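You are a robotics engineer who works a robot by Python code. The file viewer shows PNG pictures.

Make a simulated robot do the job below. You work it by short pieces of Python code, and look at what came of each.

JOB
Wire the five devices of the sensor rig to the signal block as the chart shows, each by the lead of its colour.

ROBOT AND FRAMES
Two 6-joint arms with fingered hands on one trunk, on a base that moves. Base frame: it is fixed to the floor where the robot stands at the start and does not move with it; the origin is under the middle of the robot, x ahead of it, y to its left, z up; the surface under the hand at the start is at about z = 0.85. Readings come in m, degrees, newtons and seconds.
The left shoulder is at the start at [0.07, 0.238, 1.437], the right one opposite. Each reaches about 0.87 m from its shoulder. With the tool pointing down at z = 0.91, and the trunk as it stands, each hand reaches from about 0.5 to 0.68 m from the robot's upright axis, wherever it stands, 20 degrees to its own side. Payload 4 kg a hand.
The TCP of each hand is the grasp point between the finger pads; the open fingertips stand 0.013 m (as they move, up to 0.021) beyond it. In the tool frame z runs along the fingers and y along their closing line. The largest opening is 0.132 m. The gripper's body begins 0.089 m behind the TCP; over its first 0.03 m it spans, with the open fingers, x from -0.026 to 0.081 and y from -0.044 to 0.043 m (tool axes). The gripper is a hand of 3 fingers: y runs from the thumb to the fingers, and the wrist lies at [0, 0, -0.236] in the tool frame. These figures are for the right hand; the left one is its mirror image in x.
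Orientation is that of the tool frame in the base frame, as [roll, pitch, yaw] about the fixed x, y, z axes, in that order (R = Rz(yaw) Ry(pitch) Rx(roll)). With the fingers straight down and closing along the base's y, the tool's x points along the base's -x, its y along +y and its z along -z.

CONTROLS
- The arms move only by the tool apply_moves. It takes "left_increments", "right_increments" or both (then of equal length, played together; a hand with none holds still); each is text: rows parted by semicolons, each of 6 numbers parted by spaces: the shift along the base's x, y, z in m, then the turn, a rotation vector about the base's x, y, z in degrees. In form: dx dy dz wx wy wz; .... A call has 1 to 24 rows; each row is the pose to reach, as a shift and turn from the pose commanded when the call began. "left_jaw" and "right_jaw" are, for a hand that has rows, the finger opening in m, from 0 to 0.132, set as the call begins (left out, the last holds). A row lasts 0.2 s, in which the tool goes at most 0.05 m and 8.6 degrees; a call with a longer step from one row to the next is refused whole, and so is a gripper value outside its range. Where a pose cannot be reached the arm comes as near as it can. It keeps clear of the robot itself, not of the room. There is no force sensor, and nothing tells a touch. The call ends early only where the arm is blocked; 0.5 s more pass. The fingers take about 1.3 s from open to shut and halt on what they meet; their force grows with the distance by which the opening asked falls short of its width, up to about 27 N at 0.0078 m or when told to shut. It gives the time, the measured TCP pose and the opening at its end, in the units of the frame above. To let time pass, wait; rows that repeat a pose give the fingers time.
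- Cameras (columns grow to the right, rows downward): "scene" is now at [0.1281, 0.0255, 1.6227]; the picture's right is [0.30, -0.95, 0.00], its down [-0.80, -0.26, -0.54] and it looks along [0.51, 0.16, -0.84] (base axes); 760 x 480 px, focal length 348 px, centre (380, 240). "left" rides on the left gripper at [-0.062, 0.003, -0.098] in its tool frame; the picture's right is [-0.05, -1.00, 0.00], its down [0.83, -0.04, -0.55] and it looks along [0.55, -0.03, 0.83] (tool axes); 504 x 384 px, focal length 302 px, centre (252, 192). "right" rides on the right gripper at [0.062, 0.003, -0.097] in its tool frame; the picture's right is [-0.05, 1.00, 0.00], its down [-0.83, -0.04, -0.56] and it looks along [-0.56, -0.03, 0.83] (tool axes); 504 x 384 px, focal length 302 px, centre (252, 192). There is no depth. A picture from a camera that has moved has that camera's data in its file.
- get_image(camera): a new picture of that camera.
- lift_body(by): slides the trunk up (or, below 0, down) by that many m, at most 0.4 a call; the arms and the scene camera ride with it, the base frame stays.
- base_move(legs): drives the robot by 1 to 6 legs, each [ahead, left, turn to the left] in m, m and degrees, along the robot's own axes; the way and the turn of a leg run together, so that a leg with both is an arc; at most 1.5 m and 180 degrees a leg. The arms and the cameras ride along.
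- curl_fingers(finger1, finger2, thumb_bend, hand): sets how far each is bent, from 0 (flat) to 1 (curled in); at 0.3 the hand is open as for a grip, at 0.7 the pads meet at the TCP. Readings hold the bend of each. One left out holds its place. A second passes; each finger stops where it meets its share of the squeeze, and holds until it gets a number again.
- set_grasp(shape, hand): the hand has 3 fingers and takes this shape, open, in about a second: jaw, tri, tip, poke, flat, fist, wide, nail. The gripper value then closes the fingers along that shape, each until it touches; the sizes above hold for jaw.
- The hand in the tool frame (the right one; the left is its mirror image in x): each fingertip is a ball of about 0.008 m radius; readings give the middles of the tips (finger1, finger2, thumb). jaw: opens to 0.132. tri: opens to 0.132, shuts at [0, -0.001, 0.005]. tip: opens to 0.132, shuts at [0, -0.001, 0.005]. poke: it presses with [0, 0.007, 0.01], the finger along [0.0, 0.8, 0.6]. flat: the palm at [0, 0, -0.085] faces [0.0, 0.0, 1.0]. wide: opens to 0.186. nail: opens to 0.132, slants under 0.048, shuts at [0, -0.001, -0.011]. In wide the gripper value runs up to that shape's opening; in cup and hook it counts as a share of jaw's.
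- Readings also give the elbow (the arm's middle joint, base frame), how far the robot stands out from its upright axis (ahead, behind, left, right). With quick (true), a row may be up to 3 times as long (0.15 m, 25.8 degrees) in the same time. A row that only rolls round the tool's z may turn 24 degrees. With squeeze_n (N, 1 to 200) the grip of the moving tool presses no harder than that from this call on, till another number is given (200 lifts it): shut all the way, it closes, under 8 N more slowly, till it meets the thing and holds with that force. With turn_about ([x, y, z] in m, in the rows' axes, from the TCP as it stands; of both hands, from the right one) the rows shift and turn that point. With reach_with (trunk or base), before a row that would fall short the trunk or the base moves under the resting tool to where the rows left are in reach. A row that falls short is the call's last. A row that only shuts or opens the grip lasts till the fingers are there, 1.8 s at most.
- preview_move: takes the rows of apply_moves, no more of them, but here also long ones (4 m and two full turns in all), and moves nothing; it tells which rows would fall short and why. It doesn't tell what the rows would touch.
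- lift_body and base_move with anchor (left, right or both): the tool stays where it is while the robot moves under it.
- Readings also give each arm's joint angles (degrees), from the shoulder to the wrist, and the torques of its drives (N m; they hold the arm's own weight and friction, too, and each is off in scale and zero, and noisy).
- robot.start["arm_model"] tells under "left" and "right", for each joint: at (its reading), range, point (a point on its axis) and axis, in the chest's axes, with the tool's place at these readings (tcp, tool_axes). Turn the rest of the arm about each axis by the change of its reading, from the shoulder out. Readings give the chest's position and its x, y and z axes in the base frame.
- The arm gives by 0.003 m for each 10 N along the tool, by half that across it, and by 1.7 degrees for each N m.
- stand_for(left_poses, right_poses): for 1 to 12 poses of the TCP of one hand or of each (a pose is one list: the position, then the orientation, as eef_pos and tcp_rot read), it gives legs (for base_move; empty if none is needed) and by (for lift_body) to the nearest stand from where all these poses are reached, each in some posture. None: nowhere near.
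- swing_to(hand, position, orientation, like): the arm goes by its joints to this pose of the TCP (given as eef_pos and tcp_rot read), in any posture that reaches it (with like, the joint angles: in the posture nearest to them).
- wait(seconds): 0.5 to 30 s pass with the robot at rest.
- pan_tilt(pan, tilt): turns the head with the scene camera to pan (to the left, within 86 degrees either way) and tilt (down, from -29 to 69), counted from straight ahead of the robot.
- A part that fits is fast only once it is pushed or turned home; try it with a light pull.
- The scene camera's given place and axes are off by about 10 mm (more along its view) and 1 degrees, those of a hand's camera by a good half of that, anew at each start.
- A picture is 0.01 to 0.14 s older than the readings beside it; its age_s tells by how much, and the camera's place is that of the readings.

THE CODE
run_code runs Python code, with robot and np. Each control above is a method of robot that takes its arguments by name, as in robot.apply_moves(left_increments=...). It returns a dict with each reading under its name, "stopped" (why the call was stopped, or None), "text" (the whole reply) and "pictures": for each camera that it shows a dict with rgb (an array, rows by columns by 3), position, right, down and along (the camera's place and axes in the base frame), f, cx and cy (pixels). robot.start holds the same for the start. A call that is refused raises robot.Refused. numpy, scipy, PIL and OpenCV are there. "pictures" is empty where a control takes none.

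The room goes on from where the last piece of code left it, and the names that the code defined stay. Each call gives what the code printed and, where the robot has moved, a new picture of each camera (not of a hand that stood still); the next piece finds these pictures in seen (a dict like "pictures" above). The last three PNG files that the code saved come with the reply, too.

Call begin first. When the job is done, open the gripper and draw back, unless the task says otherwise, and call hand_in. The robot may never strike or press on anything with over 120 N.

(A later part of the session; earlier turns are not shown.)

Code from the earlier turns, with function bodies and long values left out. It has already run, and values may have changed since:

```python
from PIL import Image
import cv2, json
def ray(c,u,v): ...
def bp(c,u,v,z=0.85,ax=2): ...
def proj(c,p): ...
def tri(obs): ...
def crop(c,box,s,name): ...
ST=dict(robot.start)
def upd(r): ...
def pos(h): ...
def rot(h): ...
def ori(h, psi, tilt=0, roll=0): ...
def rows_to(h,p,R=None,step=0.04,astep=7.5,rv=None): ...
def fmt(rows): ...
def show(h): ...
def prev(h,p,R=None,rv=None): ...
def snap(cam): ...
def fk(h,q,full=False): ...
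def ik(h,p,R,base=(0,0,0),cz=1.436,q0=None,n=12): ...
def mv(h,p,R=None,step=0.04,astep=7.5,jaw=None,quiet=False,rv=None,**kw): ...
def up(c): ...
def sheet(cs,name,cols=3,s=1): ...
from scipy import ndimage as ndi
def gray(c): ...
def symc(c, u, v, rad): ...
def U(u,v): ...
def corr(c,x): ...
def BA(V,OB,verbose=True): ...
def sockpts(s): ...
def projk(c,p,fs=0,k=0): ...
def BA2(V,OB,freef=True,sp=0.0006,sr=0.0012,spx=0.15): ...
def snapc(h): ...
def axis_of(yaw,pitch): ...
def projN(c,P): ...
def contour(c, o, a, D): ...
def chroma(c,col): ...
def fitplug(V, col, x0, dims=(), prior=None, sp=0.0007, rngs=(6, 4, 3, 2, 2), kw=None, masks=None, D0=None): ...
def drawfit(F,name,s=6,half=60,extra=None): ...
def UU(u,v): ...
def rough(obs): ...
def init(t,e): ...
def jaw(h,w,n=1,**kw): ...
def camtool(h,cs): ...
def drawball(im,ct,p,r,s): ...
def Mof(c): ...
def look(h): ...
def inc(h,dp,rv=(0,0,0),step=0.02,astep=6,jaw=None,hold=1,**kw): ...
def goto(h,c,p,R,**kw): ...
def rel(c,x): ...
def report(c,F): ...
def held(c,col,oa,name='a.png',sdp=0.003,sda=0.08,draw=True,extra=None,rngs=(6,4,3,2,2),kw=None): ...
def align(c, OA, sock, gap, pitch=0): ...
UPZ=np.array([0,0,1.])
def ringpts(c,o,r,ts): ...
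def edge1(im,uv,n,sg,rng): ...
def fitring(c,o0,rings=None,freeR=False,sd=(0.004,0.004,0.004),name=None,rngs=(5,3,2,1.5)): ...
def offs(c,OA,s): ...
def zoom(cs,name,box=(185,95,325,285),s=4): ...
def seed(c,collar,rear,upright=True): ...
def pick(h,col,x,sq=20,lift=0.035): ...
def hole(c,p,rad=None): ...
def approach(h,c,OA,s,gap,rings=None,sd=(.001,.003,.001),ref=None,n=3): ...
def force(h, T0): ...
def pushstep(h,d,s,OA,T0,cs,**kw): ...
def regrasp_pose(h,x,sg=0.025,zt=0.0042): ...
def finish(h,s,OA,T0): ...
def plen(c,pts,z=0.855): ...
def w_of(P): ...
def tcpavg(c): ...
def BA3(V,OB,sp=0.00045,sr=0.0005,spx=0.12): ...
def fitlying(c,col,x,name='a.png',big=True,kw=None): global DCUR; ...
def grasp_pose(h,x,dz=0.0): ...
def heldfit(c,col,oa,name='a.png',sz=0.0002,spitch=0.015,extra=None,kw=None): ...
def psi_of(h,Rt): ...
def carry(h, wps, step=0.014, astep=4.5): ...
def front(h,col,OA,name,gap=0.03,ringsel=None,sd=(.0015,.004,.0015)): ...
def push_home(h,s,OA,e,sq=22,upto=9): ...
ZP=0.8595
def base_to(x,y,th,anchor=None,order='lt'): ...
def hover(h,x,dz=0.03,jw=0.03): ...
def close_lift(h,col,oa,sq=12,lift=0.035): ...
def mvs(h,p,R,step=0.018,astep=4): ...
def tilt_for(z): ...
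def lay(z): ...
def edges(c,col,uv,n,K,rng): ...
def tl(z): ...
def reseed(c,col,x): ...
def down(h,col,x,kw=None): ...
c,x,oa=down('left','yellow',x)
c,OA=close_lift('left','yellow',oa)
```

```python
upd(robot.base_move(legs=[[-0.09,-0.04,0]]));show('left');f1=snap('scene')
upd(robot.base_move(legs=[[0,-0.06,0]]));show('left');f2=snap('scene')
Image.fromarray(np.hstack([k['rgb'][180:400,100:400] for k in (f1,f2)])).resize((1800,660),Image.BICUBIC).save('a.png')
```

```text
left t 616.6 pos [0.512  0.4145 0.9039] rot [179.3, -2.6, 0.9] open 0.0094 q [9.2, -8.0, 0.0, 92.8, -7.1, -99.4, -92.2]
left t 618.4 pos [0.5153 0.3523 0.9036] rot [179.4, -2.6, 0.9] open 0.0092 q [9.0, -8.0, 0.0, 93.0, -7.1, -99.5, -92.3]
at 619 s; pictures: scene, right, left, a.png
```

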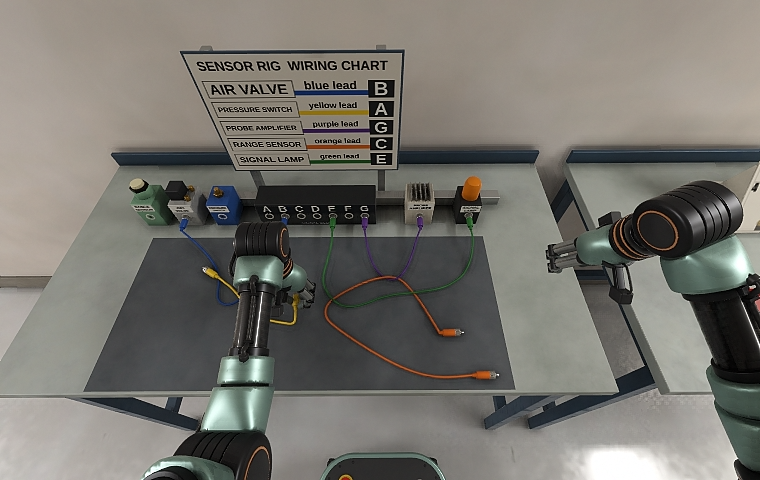

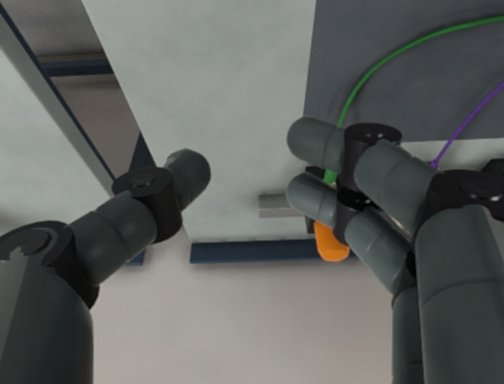

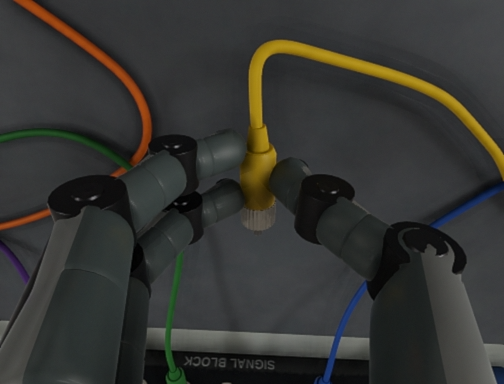

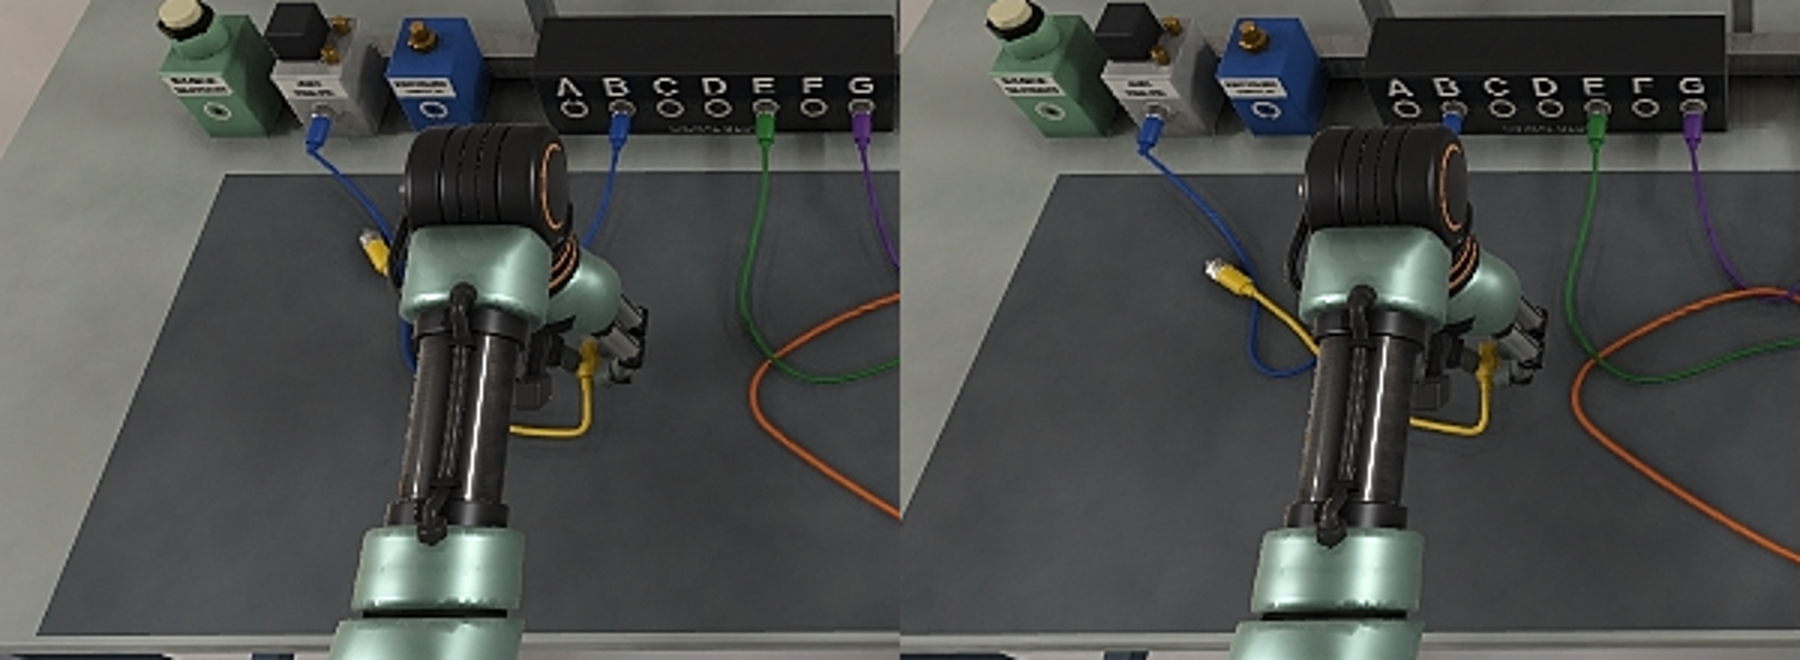

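```python
upd(robot.base_move(legs=[[-0.03,0,0]]))
inc('left',[0.0,0.055,-0.015],step=0.006)
c=look('left');inc('left',[0,0,0.868-c['tcp'][2]],step=0.006)
jaw('left',0.03,n=8)
inc('left',[0,0,0.03],step=0.007)
mv('left',[0.53,0.62,0.95],ori('left',55,2),jaw=0.03);upd(robot.wait(seconds=2))
c=look('left');sheet([c],'a.png',1,2)
```

```text
open 0.0293 [0.61, 0.61, 0.61] [[-0.0121, 0.0236, 0.0054], [0.0126, 0.0229, 0.0061], [-0.0001, -0.0239, 0.0037]] None
left t 630.6 pos [0.5296 0.6198 0.9501] rot [-179.8, -2.1, 55.2] open 0.0293 q [24.7, 27.7, 0.0, 71.9, 23.7, -97.0, -46.3]
at 633 s; pictures: scene, right, left, a.png
```

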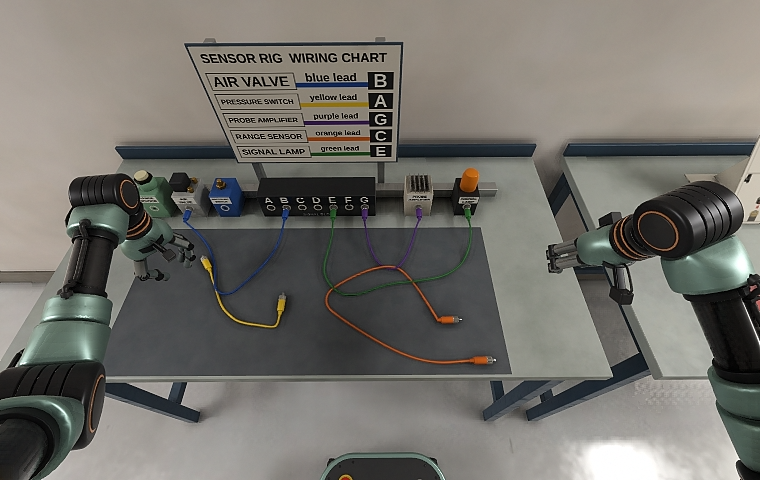

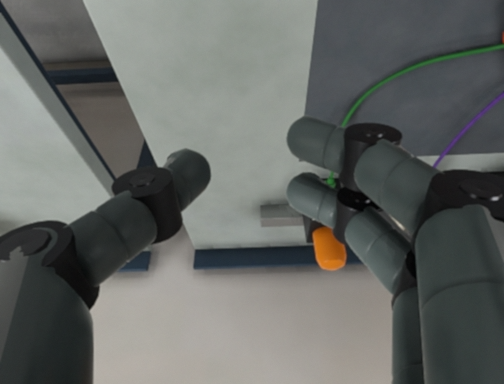

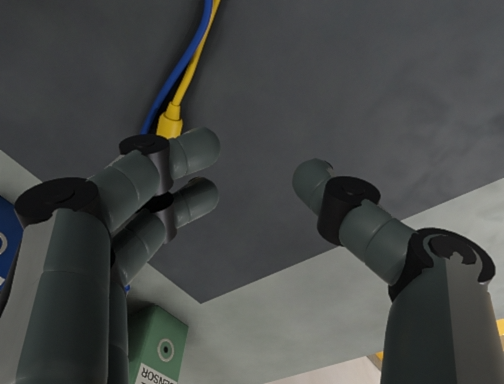

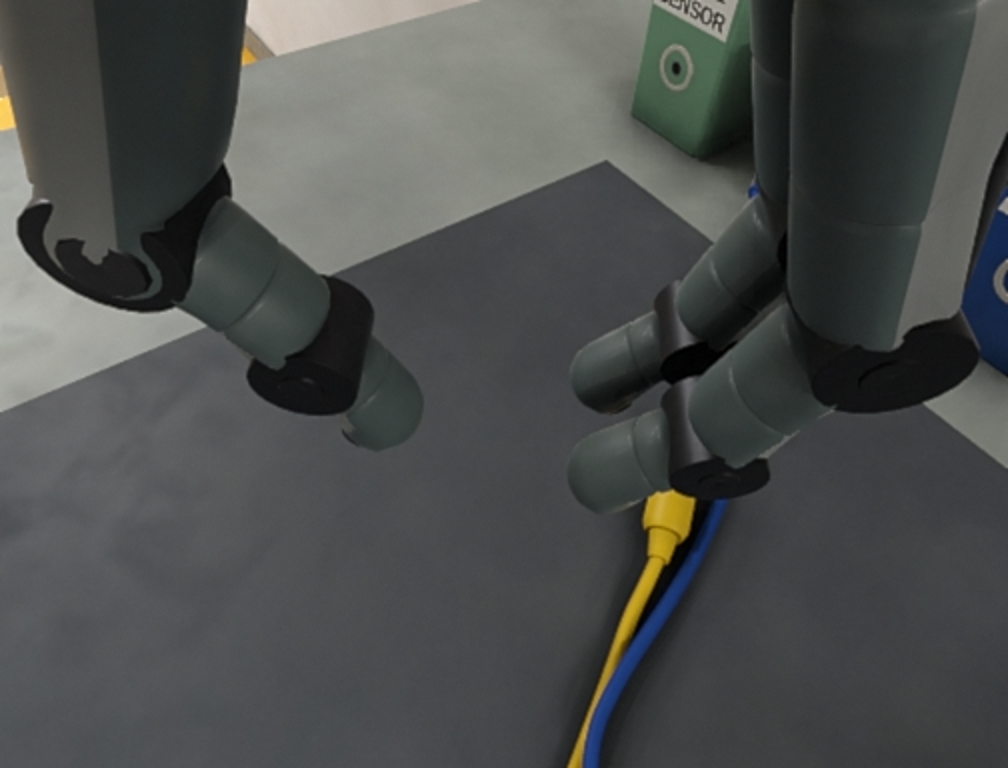

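```python
mv('left',[0.565,0.595,0.925],ori('left',40,2),jaw=0.05)
c=look('left');sheet([c],'a.png',1,2.5)
```

```text
left t 633.7 pos [0.5664 0.5951 0.9254] rot [179.9, -2.0, 40.0] open 0.0498 q [30.9, 21.5, 0.0, 60.7, 17.6, -91.3, -63.3]
at 634 s; pictures: scene, left, a.png
```

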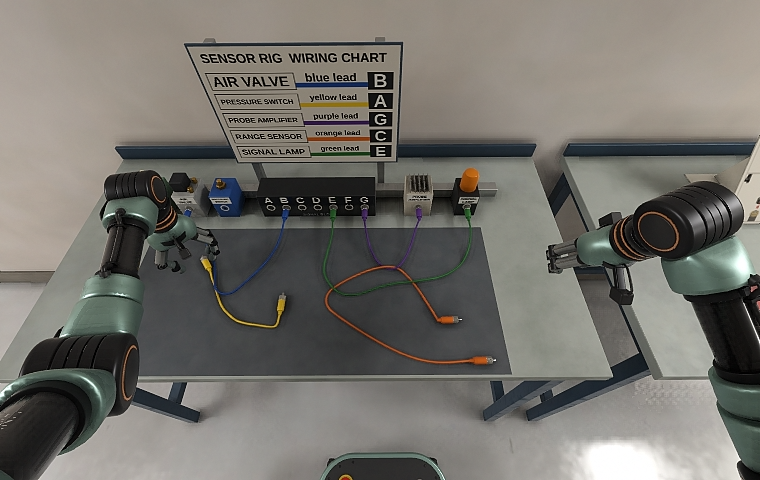

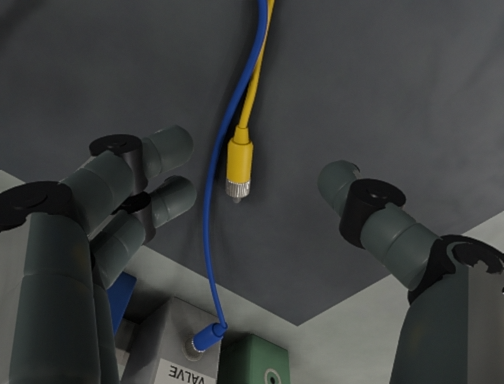

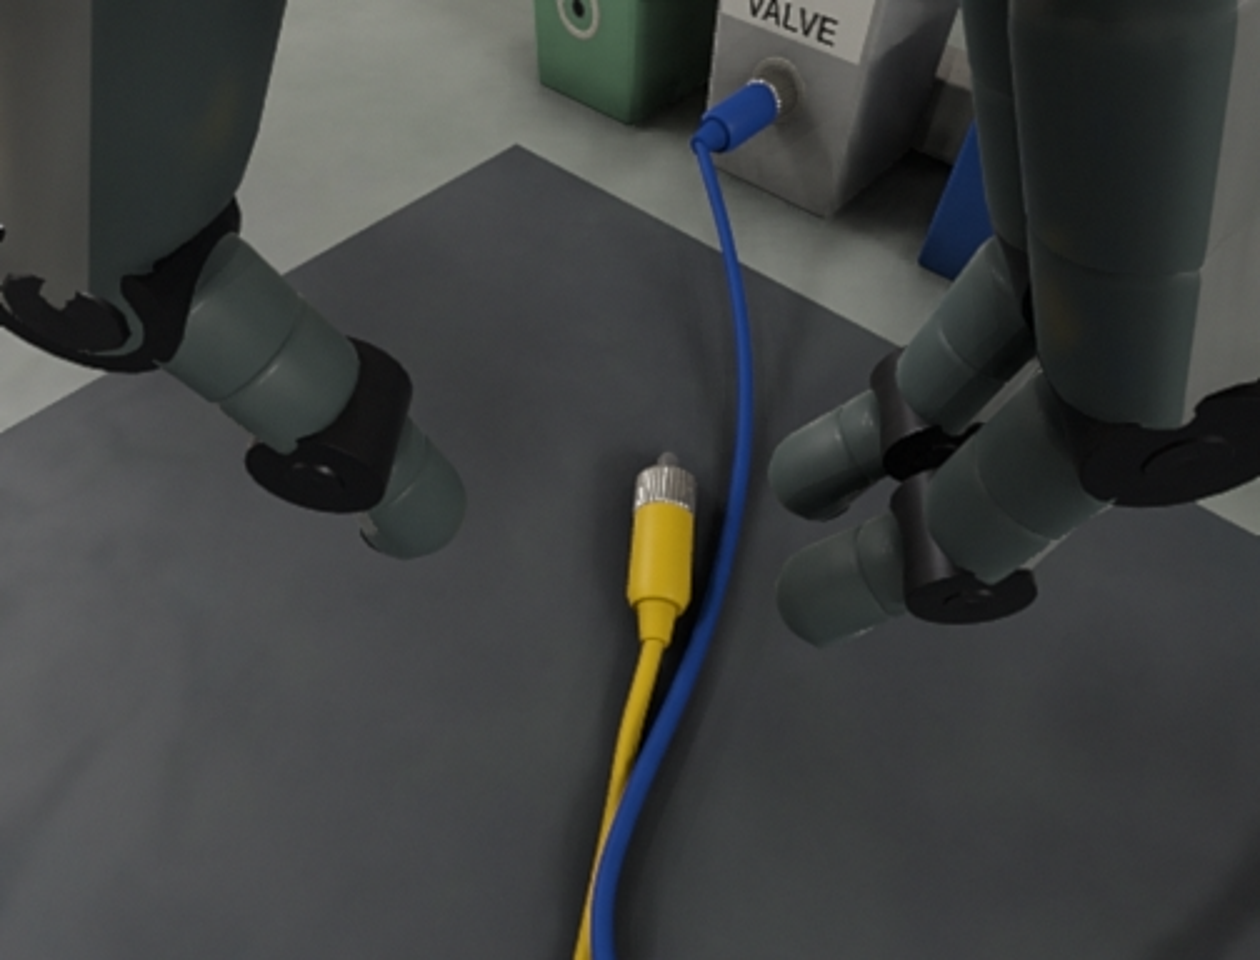

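```python
import inspect
show('left'); show('right')
c=look('left'); sheet([c],'a.png',1,2.5)
sc=snap('scene')
from PIL import Image
Image.fromarray(sc['rgb']).resize((1520,960),Image.LANCZOS).save('b.png')
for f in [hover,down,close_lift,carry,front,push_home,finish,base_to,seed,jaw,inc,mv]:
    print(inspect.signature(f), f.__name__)
print(ST.keys())
```

```text
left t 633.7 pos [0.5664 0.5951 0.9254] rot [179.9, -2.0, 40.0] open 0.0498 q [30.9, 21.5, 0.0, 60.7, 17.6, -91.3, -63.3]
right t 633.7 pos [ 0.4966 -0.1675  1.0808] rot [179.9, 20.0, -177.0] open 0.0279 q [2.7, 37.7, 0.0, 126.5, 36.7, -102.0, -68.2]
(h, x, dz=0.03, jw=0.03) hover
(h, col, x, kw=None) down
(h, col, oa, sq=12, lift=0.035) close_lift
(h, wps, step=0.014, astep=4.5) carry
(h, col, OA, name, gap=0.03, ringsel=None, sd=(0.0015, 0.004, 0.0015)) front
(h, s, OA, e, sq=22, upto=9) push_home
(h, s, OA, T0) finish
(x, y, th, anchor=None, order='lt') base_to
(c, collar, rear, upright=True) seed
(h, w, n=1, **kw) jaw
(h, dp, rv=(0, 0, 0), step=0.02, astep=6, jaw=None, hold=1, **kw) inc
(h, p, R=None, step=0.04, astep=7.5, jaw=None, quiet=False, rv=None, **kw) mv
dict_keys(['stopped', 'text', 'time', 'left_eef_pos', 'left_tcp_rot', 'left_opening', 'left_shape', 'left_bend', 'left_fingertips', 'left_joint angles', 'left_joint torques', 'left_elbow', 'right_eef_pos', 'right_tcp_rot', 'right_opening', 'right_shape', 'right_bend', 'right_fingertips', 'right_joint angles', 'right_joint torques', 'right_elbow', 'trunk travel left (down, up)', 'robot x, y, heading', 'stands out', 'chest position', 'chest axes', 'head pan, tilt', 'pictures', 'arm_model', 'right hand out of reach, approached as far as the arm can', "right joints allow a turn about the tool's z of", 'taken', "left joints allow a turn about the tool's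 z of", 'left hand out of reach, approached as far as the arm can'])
at 634 s; pictures: a.png, b.png
```

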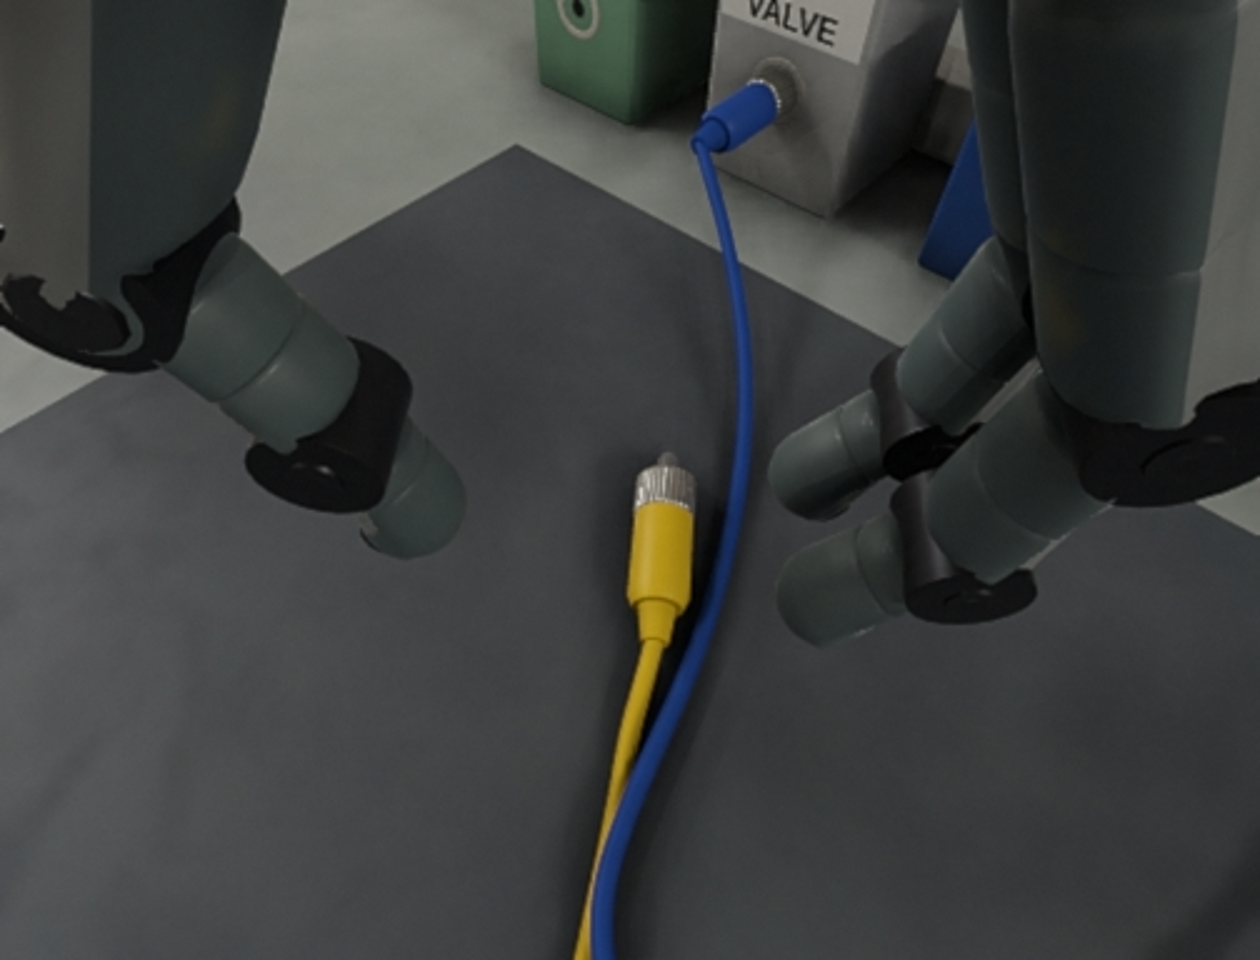

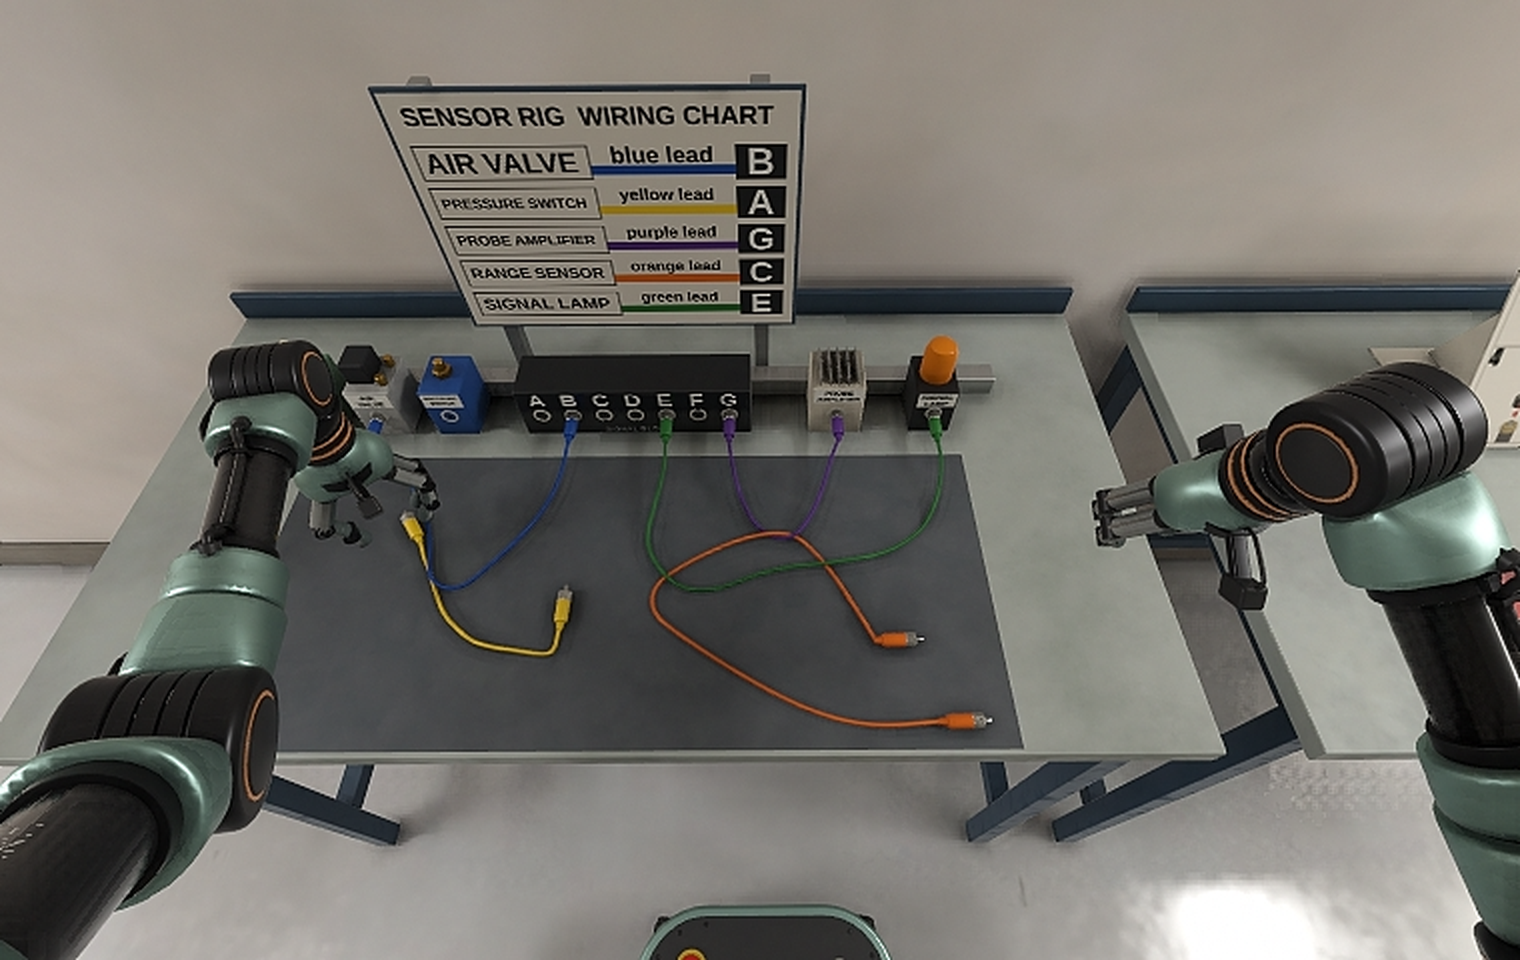

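```python
x=fitlying(c,'yellow',seed(c,(665/2.5,487/2.5),(656/2.5,622/2.5)))
print(x)
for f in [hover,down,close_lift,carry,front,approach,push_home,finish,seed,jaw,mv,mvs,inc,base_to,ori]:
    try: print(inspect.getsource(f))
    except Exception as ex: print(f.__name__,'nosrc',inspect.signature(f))
print(ST['left_fingertips'], ST['robot x, y, heading'], ST['chest position'])
```

```text
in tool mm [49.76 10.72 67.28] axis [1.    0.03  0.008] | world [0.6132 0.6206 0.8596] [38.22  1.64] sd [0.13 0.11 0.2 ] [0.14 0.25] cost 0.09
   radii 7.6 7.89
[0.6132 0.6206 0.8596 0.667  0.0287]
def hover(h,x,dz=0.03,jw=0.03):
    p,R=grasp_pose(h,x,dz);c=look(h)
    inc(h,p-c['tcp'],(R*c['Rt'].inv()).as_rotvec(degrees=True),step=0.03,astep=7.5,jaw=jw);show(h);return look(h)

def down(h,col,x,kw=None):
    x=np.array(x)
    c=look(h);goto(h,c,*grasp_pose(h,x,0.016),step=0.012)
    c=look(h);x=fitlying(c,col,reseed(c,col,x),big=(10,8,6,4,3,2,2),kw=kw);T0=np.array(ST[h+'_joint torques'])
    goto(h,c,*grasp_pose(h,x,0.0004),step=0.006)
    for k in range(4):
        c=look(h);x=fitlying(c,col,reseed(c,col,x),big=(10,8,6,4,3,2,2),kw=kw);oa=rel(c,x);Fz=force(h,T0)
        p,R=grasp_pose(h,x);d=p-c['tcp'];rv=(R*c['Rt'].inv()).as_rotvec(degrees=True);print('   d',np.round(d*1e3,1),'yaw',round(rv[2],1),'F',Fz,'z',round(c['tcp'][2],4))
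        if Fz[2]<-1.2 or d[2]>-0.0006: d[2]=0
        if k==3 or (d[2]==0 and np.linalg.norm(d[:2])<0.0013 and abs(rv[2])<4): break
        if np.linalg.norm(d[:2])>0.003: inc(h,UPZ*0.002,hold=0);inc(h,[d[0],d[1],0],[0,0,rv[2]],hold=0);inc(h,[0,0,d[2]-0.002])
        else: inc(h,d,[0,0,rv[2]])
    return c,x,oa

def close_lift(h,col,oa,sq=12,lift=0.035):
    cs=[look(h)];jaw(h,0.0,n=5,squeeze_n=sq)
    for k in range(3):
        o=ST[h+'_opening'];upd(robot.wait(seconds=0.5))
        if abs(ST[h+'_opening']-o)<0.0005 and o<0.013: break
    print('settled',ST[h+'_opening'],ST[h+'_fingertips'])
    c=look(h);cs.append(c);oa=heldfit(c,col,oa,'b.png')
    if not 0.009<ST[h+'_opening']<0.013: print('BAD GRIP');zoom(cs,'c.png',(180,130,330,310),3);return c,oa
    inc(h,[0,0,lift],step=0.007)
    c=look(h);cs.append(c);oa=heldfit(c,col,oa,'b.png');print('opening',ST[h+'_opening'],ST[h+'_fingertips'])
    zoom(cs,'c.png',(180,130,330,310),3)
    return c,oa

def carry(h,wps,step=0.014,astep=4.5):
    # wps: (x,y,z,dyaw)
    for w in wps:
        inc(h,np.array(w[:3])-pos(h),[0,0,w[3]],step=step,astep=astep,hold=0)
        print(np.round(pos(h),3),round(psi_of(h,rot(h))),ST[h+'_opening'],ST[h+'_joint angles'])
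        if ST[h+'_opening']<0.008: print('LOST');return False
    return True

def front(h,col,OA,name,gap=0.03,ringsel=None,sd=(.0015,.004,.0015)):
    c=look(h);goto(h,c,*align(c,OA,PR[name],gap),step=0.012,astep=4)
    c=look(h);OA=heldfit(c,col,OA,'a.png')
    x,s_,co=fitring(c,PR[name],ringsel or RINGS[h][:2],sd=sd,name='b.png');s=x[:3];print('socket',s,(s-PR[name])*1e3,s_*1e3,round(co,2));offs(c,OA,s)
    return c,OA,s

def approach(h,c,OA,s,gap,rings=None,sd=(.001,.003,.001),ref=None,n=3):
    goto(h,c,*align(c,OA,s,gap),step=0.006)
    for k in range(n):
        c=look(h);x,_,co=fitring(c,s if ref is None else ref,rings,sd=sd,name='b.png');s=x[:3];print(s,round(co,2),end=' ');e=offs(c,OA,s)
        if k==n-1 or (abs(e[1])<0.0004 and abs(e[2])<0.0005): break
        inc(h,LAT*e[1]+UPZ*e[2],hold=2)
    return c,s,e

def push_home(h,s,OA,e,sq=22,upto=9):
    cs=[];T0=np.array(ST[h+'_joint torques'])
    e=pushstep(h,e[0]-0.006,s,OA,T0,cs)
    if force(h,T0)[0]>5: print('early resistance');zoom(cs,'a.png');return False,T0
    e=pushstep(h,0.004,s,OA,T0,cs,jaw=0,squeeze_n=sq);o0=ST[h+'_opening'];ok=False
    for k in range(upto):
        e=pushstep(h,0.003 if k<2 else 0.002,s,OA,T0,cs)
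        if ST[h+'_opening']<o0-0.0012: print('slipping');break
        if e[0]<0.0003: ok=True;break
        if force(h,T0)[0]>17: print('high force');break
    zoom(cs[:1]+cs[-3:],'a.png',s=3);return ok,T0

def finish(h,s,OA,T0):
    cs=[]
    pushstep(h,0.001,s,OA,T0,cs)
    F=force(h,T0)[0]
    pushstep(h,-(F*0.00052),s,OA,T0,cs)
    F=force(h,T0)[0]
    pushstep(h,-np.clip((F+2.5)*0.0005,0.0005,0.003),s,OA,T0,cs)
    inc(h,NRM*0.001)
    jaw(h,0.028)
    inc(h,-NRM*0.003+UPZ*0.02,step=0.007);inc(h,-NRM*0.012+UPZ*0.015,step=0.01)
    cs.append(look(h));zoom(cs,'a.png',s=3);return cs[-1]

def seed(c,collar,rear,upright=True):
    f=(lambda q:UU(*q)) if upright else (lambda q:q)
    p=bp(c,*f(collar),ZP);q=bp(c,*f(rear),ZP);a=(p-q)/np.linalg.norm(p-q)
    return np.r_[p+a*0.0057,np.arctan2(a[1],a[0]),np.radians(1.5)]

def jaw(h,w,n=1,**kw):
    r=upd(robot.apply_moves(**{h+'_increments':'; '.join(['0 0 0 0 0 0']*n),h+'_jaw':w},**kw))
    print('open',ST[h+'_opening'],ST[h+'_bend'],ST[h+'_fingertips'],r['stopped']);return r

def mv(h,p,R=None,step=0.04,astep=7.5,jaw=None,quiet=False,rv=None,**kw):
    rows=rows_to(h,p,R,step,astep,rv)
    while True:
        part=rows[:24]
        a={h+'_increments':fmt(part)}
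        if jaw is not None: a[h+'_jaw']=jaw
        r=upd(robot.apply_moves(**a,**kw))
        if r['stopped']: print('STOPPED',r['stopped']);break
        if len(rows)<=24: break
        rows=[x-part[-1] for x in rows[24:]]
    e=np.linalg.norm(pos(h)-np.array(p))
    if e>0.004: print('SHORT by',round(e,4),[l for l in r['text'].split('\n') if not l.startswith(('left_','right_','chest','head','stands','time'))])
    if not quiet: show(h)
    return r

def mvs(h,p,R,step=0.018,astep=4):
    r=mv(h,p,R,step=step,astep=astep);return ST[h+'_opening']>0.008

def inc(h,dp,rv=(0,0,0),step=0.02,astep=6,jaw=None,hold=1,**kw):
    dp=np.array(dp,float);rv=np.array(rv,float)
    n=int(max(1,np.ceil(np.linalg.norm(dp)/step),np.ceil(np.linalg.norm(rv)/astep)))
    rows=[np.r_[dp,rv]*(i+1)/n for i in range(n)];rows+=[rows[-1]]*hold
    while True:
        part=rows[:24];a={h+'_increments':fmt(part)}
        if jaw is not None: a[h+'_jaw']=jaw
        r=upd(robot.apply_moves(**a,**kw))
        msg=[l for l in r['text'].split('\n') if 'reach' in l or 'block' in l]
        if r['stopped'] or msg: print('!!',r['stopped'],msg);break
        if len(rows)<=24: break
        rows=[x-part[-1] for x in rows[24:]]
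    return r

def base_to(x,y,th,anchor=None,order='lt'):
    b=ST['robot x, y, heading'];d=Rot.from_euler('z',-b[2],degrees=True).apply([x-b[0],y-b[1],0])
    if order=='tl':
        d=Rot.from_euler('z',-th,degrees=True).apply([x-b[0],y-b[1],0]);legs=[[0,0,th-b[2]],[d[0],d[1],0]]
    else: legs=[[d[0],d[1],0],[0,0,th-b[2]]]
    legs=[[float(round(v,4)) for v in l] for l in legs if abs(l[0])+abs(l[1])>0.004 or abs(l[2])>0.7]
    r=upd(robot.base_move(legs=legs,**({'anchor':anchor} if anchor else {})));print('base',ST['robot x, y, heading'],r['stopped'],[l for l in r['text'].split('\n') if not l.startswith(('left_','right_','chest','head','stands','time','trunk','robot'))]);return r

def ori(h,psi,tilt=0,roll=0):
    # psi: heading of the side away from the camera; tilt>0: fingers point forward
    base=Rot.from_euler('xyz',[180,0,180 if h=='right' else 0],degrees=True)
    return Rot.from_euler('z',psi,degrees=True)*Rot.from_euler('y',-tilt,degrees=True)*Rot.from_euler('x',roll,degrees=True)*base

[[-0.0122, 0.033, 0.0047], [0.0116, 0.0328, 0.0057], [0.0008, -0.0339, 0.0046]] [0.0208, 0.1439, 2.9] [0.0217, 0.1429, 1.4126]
at 634 s; pictures: a.png
```

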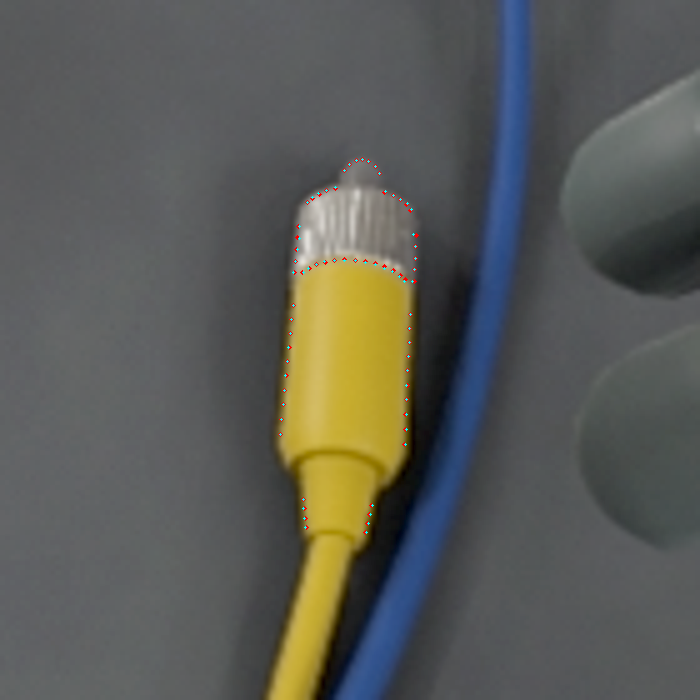

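```python
h='left';col='yellow'
lft=np.array([-np.sin(x[3]),np.cos(x[3]),0])
p,R=grasp_pose(h,x,0.02)
goto(h,c,p+lft*0.014,R,step=0.015)
c1=look(h);x=fitlying(c1,col,reseed(c1,col,x),big=(10,8,6,4,3,2,2))
p,R=grasp_pose(h,x,0.0062);print(p)
T0=np.array(ST[h+'_joint torques'])
goto(h,c1,p+lft*0.0145,R,step=0.005)
c=look(h);print(force(h,T0),c['tcp'])
sheet([c1,c],'a.png',2,1.8)
```

```text
in tool mm [24.4  13.86 25.59] axis [ 1.    -0.004  0.024] | world [0.6136 0.6207 0.8594] [38.33  1.32] sd [0.13 0.09 0.19] [0.11 0.24] cost 0.10
   radii 7.51 7.9
[0.5941 0.6048 0.8707]
[ 0.4 -0.1 -0.1] [0.584  0.6163 0.8717]
at 637 s; pictures: scene, left, a.png
```

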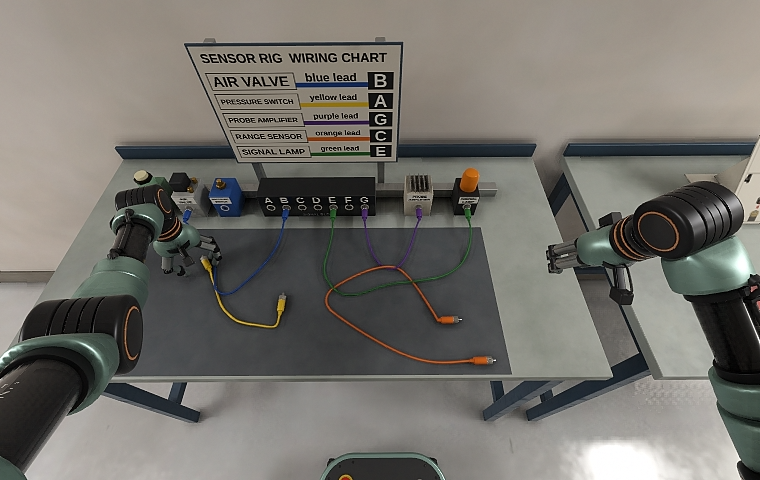

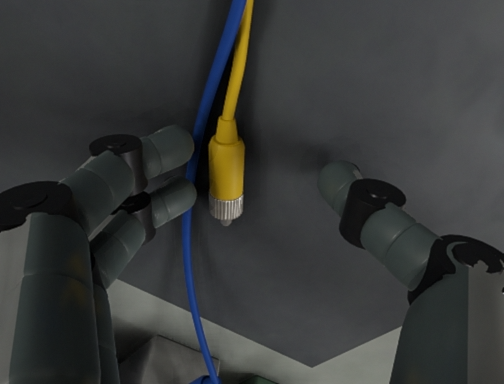

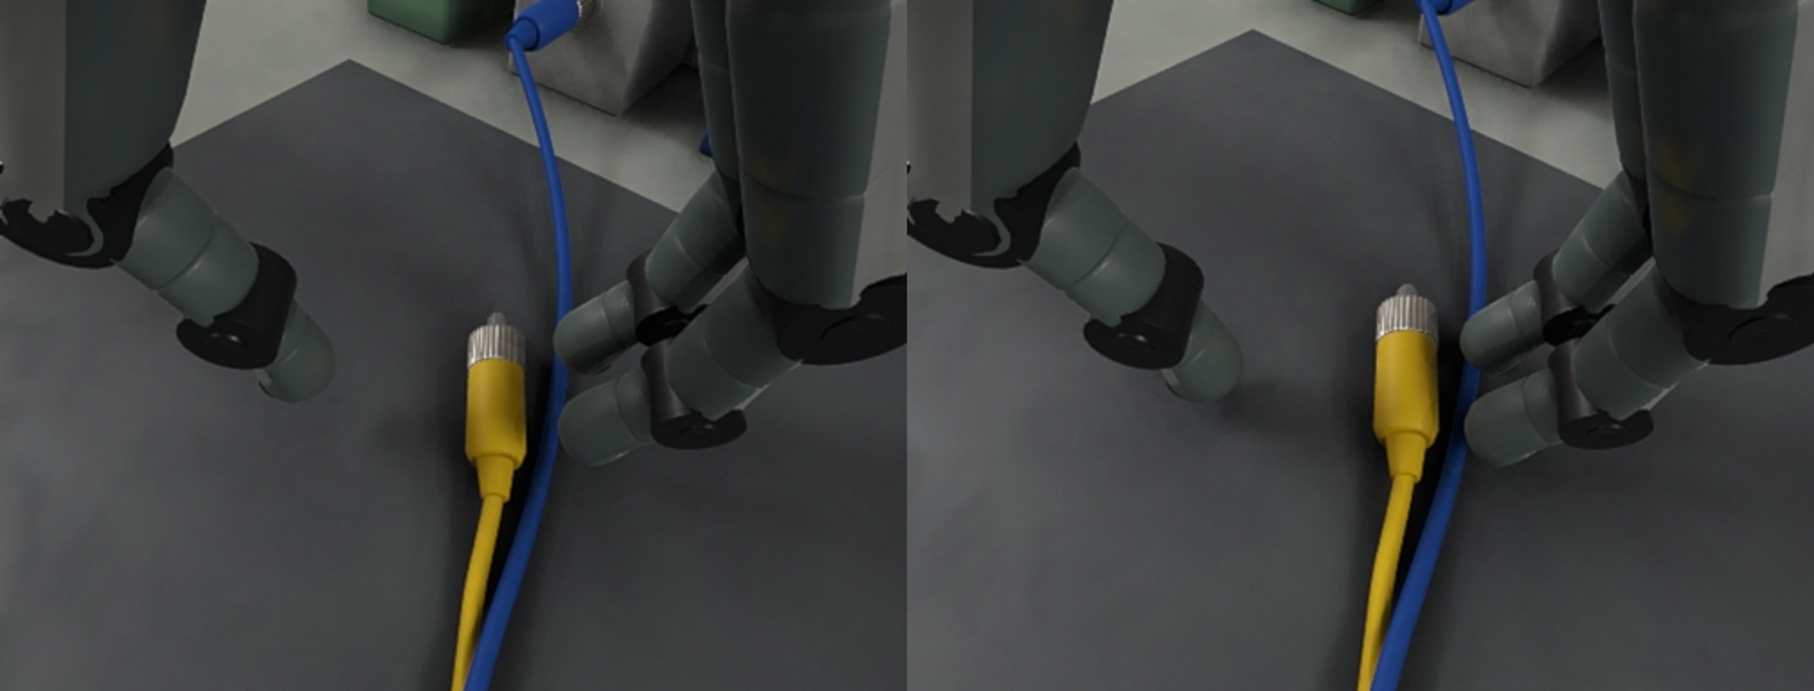

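```python
inc(h,lft*0.012,step=0.004);c1=look(h);print(force(h,T0))
inc(h,lft*0.018,step=0.004);c=look(h);print(force(h,T0))
sheet([c1,c],'a.png',2,1.8)
```

```text
[ 0.4  0.3 -1.4]
[-0.2  0.3 -1.2]
at 639 s; pictures: scene, left, a.png
```

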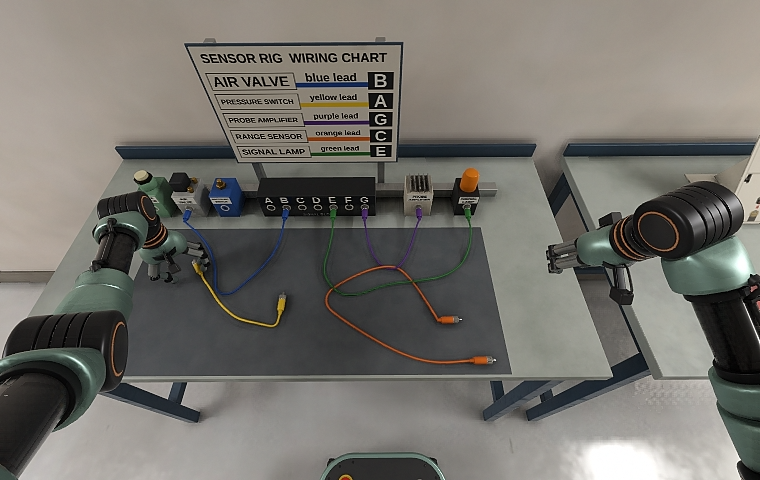

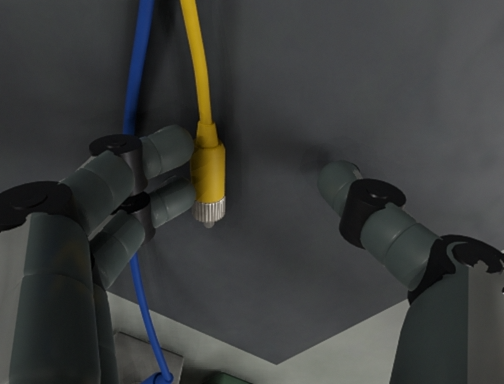

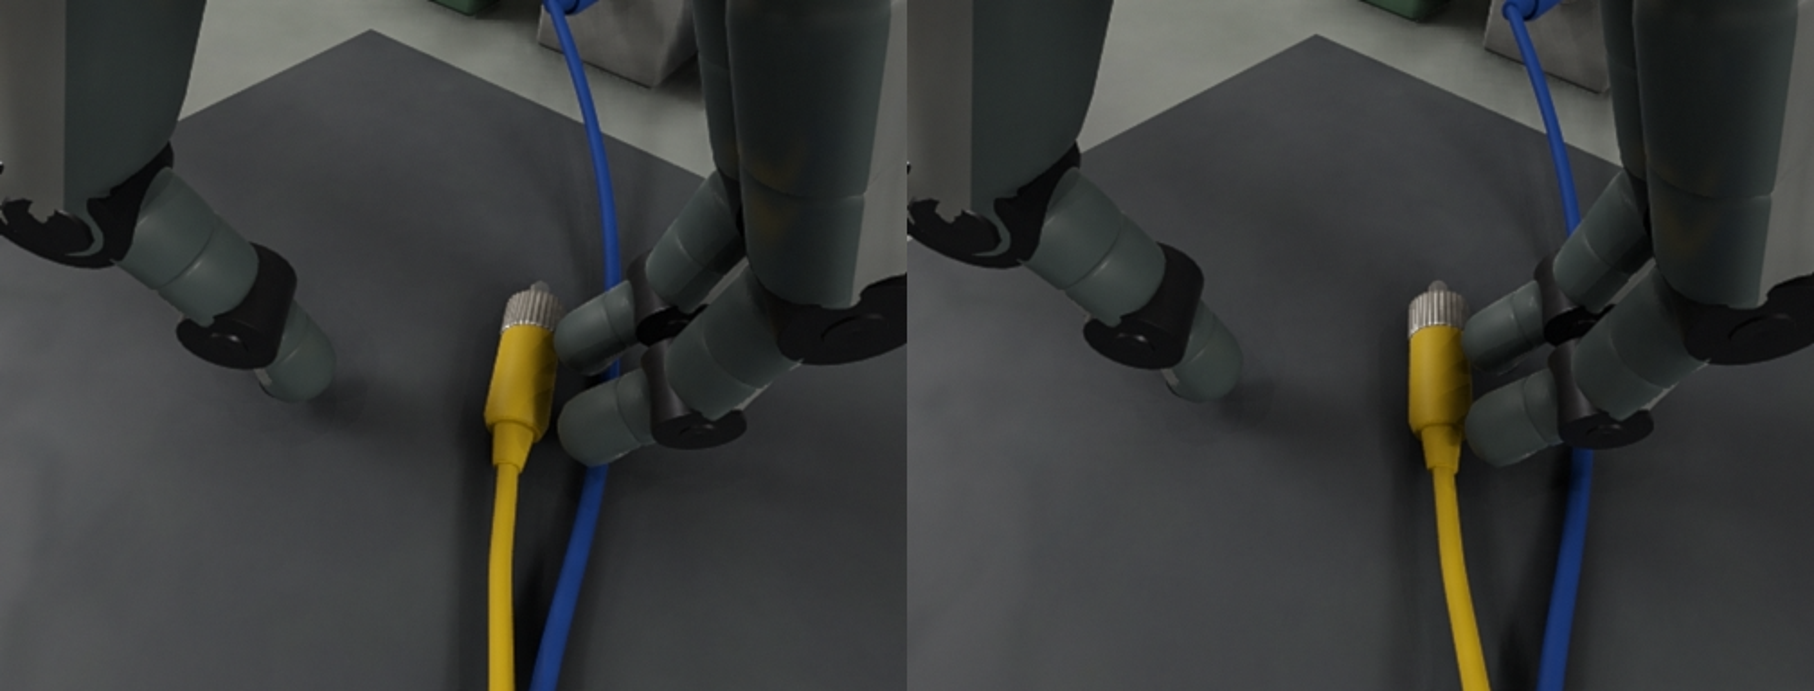

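```python
inc(h,lft*0.007,step=0.004)
inc(h,-lft*0.012+UPZ*0.003,step=0.005)
inc(h,UPZ*0.016,step=0.008)
c=look(h);sheet([c],'c.png',1,2.5)
x0=x.copy();x0[:3]+=lft*0.031
x=fitlying(c,col,reseed(c,col,x0))
```

```text
in tool mm [26.96  8.26 32.31] axis [ 0.998 -0.064  0.017] | world [0.5948 0.6458 0.8594] [41.82  1.31] sd [0.13 0.09 0.19] [0.11 0.25] cost 0.10
   radii 7.46 7.74
at 643 s; pictures: scene, left, c.png, a.png
```

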